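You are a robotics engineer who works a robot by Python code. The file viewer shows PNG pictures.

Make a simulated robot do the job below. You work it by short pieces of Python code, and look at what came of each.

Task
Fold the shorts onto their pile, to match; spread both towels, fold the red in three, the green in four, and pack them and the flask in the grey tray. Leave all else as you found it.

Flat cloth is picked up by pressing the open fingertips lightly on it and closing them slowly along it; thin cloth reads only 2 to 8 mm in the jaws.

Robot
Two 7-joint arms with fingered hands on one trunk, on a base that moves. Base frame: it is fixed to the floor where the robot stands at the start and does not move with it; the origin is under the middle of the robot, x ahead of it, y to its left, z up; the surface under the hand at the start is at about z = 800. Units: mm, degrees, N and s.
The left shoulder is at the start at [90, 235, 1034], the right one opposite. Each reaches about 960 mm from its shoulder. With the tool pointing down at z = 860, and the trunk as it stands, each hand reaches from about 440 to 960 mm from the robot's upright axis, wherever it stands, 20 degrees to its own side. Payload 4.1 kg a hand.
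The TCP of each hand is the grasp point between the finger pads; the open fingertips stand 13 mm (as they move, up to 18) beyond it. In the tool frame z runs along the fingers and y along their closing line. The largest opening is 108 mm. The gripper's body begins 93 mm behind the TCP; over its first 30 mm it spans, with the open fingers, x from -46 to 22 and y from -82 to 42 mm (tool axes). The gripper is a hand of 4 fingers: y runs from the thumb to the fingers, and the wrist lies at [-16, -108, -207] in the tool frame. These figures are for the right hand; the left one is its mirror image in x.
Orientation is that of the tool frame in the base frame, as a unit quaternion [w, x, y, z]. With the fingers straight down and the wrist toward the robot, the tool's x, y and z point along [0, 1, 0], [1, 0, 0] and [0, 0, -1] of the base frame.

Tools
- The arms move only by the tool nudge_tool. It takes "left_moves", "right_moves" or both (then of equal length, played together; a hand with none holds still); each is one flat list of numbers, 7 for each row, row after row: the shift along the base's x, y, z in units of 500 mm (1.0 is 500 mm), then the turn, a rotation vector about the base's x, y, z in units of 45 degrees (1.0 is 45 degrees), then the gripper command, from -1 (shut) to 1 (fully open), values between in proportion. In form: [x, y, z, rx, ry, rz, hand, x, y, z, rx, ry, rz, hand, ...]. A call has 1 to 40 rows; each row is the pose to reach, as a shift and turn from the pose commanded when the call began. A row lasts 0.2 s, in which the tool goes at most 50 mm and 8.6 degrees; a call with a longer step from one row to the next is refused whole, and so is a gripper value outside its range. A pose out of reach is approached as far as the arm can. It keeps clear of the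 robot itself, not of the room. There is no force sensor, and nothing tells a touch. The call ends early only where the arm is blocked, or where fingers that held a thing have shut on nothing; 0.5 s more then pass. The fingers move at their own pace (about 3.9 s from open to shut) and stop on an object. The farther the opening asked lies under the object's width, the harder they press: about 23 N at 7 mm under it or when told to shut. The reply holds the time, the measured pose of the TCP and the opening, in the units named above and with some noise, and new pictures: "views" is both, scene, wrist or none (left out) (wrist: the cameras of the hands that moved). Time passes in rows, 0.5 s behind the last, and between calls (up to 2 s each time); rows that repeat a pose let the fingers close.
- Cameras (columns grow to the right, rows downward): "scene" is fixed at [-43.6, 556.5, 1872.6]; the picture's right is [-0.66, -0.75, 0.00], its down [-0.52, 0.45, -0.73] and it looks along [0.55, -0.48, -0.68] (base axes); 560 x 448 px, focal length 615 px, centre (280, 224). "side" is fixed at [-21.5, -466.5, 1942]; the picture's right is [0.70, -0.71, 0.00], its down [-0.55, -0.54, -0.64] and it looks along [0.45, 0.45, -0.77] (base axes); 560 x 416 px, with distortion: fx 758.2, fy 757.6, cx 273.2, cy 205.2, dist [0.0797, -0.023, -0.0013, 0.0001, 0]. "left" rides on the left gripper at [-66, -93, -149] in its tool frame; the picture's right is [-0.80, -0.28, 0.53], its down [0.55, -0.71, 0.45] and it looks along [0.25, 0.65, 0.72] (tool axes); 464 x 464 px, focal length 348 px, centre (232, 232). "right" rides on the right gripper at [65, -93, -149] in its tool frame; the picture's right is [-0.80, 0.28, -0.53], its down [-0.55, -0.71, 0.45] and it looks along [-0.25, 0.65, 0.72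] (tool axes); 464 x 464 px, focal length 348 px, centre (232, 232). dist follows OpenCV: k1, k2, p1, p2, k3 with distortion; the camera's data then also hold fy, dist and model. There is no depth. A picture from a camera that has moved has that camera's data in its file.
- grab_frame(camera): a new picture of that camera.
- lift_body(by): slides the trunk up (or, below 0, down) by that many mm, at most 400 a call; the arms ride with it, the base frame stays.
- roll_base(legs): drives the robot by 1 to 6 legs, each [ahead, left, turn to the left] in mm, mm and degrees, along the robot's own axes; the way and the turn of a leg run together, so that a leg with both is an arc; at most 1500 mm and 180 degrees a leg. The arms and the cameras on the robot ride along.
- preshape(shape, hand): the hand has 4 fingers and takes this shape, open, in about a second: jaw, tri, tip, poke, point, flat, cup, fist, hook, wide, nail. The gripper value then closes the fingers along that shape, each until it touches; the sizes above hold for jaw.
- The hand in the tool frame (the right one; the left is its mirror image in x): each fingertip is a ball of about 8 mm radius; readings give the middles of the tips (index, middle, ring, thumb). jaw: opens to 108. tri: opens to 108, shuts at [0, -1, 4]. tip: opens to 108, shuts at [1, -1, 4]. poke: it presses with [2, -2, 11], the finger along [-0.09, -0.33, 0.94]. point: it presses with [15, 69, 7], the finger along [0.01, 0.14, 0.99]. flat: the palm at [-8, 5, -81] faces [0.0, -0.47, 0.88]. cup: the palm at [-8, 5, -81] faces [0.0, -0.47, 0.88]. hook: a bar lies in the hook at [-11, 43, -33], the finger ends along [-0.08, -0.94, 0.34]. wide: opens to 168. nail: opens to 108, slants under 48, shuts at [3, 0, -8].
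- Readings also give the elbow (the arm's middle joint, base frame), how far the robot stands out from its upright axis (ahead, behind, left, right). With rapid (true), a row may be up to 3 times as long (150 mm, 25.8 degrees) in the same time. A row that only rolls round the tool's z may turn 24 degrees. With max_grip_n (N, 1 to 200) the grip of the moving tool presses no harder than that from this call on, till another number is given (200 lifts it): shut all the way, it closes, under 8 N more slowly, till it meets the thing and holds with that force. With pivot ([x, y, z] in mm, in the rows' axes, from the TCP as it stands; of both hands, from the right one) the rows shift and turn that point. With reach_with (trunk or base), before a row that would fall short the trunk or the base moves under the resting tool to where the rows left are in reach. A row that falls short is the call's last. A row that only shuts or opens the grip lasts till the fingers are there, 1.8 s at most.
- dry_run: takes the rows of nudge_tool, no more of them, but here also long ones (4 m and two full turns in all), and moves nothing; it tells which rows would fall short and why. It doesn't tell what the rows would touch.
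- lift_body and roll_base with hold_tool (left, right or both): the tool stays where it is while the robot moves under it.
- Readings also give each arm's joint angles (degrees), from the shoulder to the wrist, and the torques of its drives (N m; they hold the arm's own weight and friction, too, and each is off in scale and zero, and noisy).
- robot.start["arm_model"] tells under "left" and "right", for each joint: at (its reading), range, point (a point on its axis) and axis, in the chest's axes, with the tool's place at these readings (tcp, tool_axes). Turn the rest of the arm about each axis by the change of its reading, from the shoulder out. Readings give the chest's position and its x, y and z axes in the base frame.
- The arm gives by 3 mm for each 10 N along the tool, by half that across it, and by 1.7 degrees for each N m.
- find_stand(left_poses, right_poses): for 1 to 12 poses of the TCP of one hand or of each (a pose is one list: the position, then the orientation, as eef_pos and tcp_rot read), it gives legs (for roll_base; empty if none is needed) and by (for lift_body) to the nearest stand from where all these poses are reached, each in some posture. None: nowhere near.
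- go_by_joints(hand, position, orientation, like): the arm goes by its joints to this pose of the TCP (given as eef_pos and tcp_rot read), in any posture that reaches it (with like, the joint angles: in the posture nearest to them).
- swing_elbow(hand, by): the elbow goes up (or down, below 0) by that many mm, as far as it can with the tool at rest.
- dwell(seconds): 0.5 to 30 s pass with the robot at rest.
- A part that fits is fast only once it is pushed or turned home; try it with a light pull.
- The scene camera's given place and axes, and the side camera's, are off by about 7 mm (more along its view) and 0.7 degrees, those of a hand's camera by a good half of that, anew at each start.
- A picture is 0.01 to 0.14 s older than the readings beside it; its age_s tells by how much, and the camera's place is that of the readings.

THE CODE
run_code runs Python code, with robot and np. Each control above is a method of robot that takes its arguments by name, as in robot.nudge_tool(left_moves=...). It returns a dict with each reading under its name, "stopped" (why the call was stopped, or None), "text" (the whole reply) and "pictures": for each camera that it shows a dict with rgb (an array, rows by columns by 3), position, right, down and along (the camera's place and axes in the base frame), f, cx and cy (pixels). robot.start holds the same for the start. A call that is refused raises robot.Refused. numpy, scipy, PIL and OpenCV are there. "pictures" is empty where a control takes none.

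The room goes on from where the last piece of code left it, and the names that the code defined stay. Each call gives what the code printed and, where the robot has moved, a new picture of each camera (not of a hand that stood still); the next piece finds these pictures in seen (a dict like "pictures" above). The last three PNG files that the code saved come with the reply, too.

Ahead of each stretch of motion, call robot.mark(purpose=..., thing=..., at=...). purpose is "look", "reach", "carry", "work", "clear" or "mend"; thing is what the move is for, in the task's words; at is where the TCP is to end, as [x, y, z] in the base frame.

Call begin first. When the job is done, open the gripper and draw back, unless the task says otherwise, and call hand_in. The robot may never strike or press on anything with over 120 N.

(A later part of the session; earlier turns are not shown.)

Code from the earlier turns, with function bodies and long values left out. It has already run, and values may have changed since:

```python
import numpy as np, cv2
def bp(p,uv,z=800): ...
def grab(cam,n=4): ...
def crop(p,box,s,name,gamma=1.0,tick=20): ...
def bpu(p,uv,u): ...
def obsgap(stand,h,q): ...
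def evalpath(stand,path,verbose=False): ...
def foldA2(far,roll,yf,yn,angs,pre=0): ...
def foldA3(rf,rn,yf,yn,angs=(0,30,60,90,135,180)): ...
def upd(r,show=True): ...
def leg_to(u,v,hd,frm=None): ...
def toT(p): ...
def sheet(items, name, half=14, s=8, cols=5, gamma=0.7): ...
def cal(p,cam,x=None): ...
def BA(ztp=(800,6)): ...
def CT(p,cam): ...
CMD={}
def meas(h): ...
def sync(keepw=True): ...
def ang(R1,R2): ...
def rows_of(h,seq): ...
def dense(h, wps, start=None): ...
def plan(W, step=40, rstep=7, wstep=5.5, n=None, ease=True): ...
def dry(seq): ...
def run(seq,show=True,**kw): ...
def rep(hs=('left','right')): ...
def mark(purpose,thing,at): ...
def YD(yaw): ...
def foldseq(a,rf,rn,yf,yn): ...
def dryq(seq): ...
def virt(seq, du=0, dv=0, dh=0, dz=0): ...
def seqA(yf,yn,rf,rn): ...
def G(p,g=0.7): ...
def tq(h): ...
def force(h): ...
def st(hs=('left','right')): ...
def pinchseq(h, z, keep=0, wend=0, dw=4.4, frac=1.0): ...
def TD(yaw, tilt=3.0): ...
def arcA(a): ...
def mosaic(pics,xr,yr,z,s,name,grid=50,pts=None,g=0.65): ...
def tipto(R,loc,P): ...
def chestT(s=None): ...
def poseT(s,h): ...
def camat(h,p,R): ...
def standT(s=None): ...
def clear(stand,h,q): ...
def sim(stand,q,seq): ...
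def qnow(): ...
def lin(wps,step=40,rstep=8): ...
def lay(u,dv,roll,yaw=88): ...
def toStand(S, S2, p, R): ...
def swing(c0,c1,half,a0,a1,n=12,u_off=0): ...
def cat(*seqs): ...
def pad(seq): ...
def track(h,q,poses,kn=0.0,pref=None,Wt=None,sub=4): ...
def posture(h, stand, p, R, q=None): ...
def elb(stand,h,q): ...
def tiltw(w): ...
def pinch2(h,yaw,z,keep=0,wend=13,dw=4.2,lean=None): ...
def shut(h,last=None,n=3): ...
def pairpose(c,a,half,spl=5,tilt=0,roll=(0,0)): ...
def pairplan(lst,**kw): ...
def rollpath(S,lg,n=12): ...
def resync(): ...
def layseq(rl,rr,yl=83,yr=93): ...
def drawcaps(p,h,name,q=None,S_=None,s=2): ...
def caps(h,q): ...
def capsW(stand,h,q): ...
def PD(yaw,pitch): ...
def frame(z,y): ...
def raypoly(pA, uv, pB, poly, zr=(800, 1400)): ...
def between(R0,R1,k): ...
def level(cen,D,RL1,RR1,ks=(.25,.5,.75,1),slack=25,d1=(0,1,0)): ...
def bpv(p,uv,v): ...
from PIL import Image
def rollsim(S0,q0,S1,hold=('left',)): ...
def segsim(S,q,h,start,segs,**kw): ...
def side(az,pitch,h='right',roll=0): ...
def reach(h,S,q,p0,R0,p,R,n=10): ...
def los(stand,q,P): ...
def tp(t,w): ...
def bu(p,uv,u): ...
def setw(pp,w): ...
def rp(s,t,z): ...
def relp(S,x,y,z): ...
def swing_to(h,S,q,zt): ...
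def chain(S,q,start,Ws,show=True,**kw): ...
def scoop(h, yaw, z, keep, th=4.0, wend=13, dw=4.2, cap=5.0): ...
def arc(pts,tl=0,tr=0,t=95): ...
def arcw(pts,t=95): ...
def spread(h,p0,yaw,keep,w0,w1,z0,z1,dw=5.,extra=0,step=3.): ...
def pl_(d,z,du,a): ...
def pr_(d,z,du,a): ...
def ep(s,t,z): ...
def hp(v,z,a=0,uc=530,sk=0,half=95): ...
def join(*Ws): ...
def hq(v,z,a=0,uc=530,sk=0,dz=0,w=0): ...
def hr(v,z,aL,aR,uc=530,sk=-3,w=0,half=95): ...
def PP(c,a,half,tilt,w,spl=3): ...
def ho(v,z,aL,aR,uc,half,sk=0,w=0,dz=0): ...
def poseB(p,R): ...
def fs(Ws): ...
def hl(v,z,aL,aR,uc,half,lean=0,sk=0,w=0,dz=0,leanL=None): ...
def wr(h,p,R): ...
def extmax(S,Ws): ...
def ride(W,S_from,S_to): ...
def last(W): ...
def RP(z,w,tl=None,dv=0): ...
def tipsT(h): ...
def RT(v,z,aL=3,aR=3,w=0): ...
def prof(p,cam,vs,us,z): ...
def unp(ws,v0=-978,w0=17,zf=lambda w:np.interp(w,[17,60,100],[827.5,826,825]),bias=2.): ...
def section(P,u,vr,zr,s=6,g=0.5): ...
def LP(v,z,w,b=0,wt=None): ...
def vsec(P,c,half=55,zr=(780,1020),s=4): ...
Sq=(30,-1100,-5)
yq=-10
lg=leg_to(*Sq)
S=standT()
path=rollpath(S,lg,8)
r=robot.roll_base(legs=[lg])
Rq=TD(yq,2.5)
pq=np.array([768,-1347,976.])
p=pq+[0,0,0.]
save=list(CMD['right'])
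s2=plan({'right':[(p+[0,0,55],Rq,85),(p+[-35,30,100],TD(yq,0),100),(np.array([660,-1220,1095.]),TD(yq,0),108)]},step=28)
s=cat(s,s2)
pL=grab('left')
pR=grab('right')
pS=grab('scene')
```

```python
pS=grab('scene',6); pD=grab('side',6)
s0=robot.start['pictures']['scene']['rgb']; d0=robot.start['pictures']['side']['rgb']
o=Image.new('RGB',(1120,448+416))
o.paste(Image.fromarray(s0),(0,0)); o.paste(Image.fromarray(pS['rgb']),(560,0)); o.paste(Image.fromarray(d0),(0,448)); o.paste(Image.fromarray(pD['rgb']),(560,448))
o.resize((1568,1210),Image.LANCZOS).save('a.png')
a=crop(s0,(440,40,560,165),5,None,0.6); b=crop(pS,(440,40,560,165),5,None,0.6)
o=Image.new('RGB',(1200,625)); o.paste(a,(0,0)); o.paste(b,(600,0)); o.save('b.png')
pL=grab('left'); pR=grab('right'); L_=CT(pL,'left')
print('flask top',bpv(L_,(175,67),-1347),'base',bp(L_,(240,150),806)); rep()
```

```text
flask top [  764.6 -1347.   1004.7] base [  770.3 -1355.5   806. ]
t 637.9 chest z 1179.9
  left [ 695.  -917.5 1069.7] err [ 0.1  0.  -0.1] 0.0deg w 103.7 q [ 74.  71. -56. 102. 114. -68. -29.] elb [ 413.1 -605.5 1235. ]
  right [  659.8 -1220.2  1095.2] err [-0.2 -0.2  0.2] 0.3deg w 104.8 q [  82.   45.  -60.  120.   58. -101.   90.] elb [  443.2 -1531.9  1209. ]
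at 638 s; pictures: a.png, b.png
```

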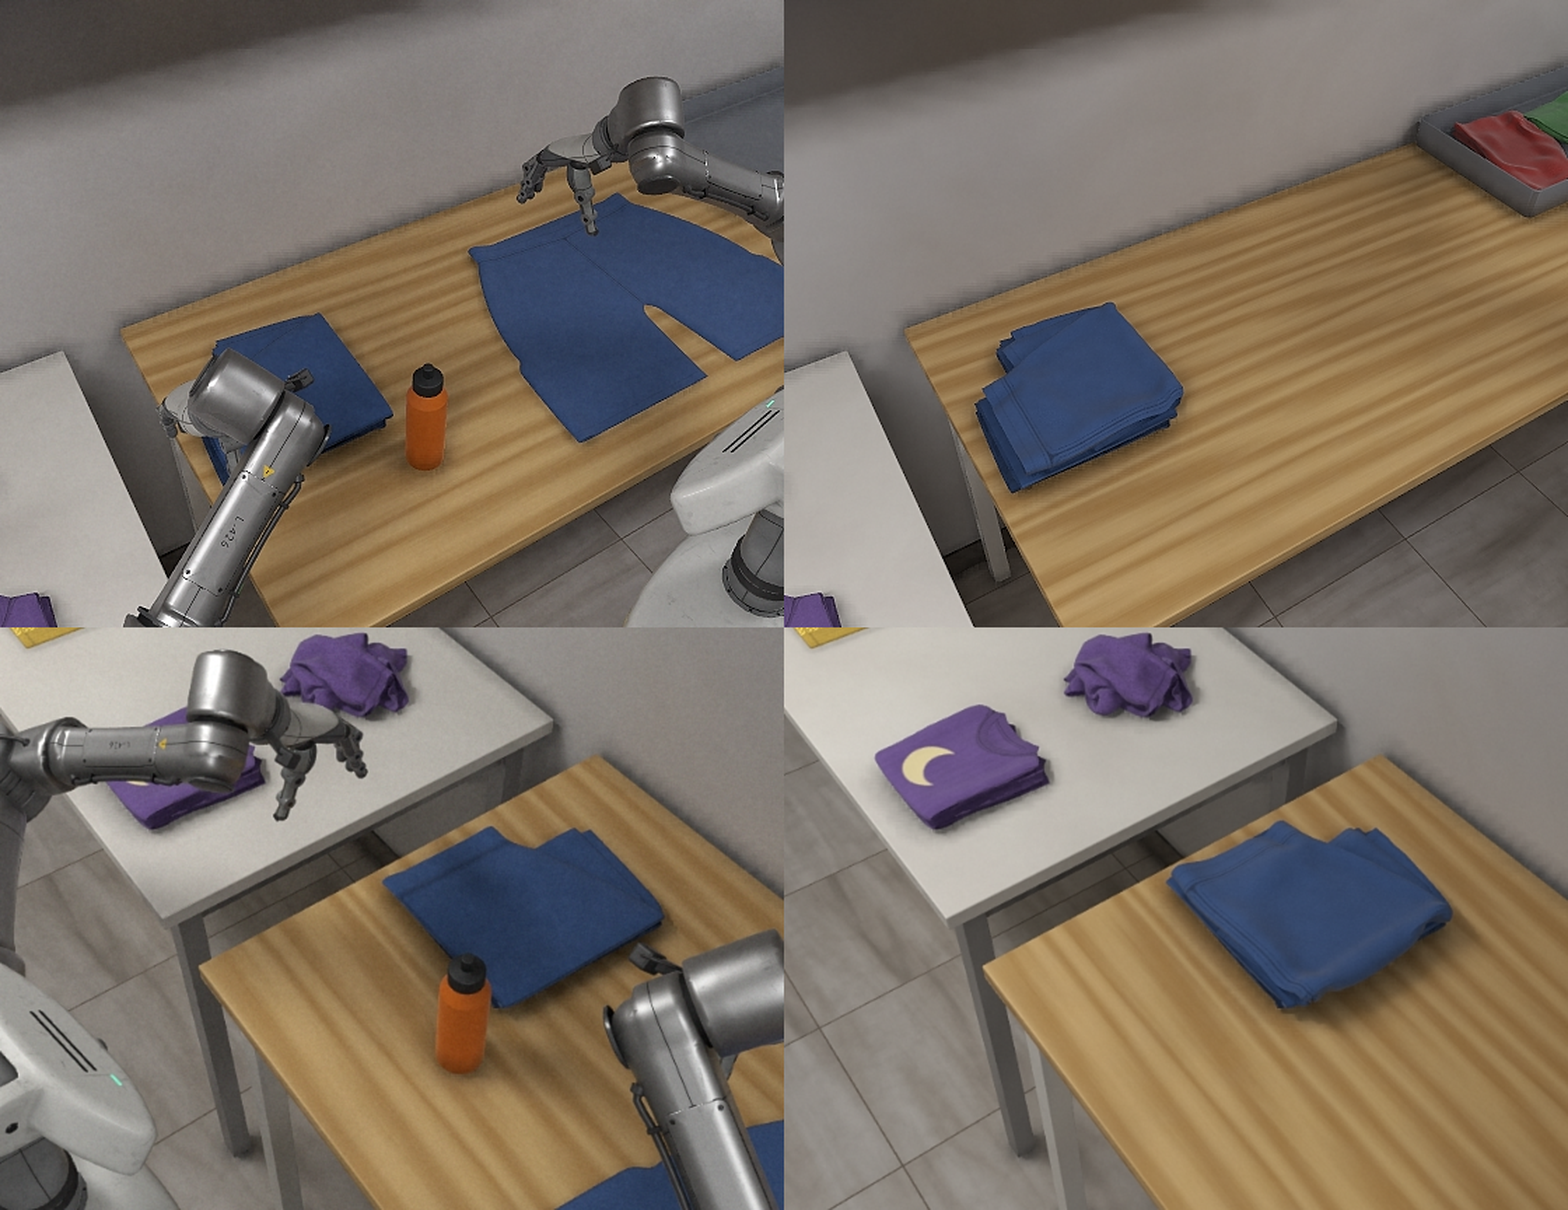

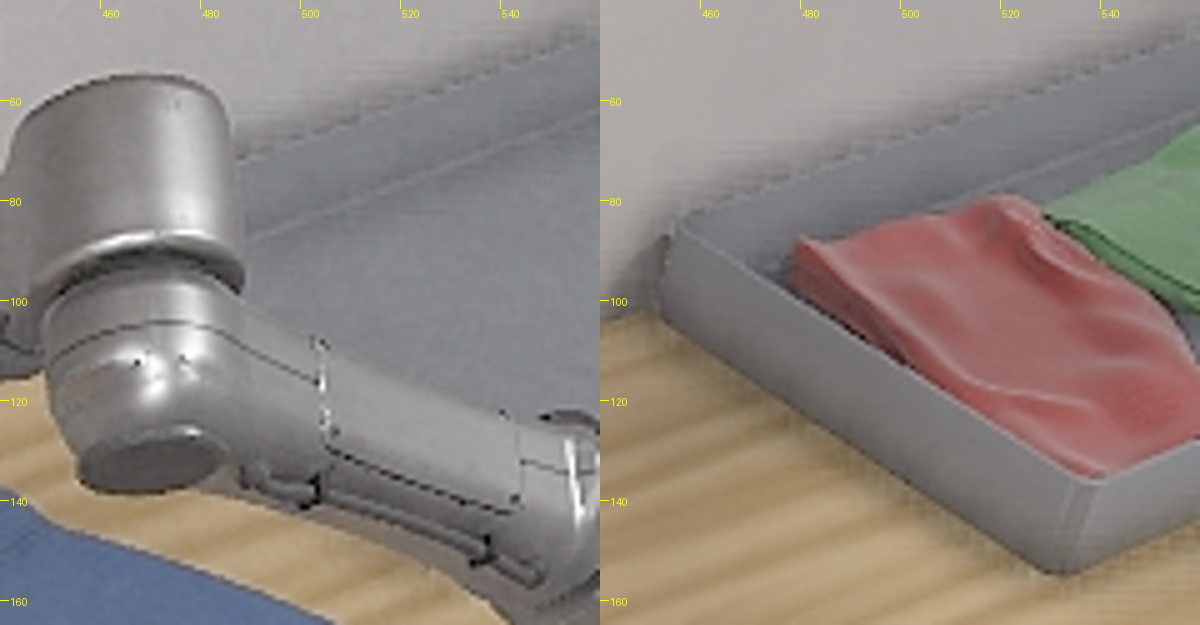

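Request:
hand_in()

```text
Handed in.
```

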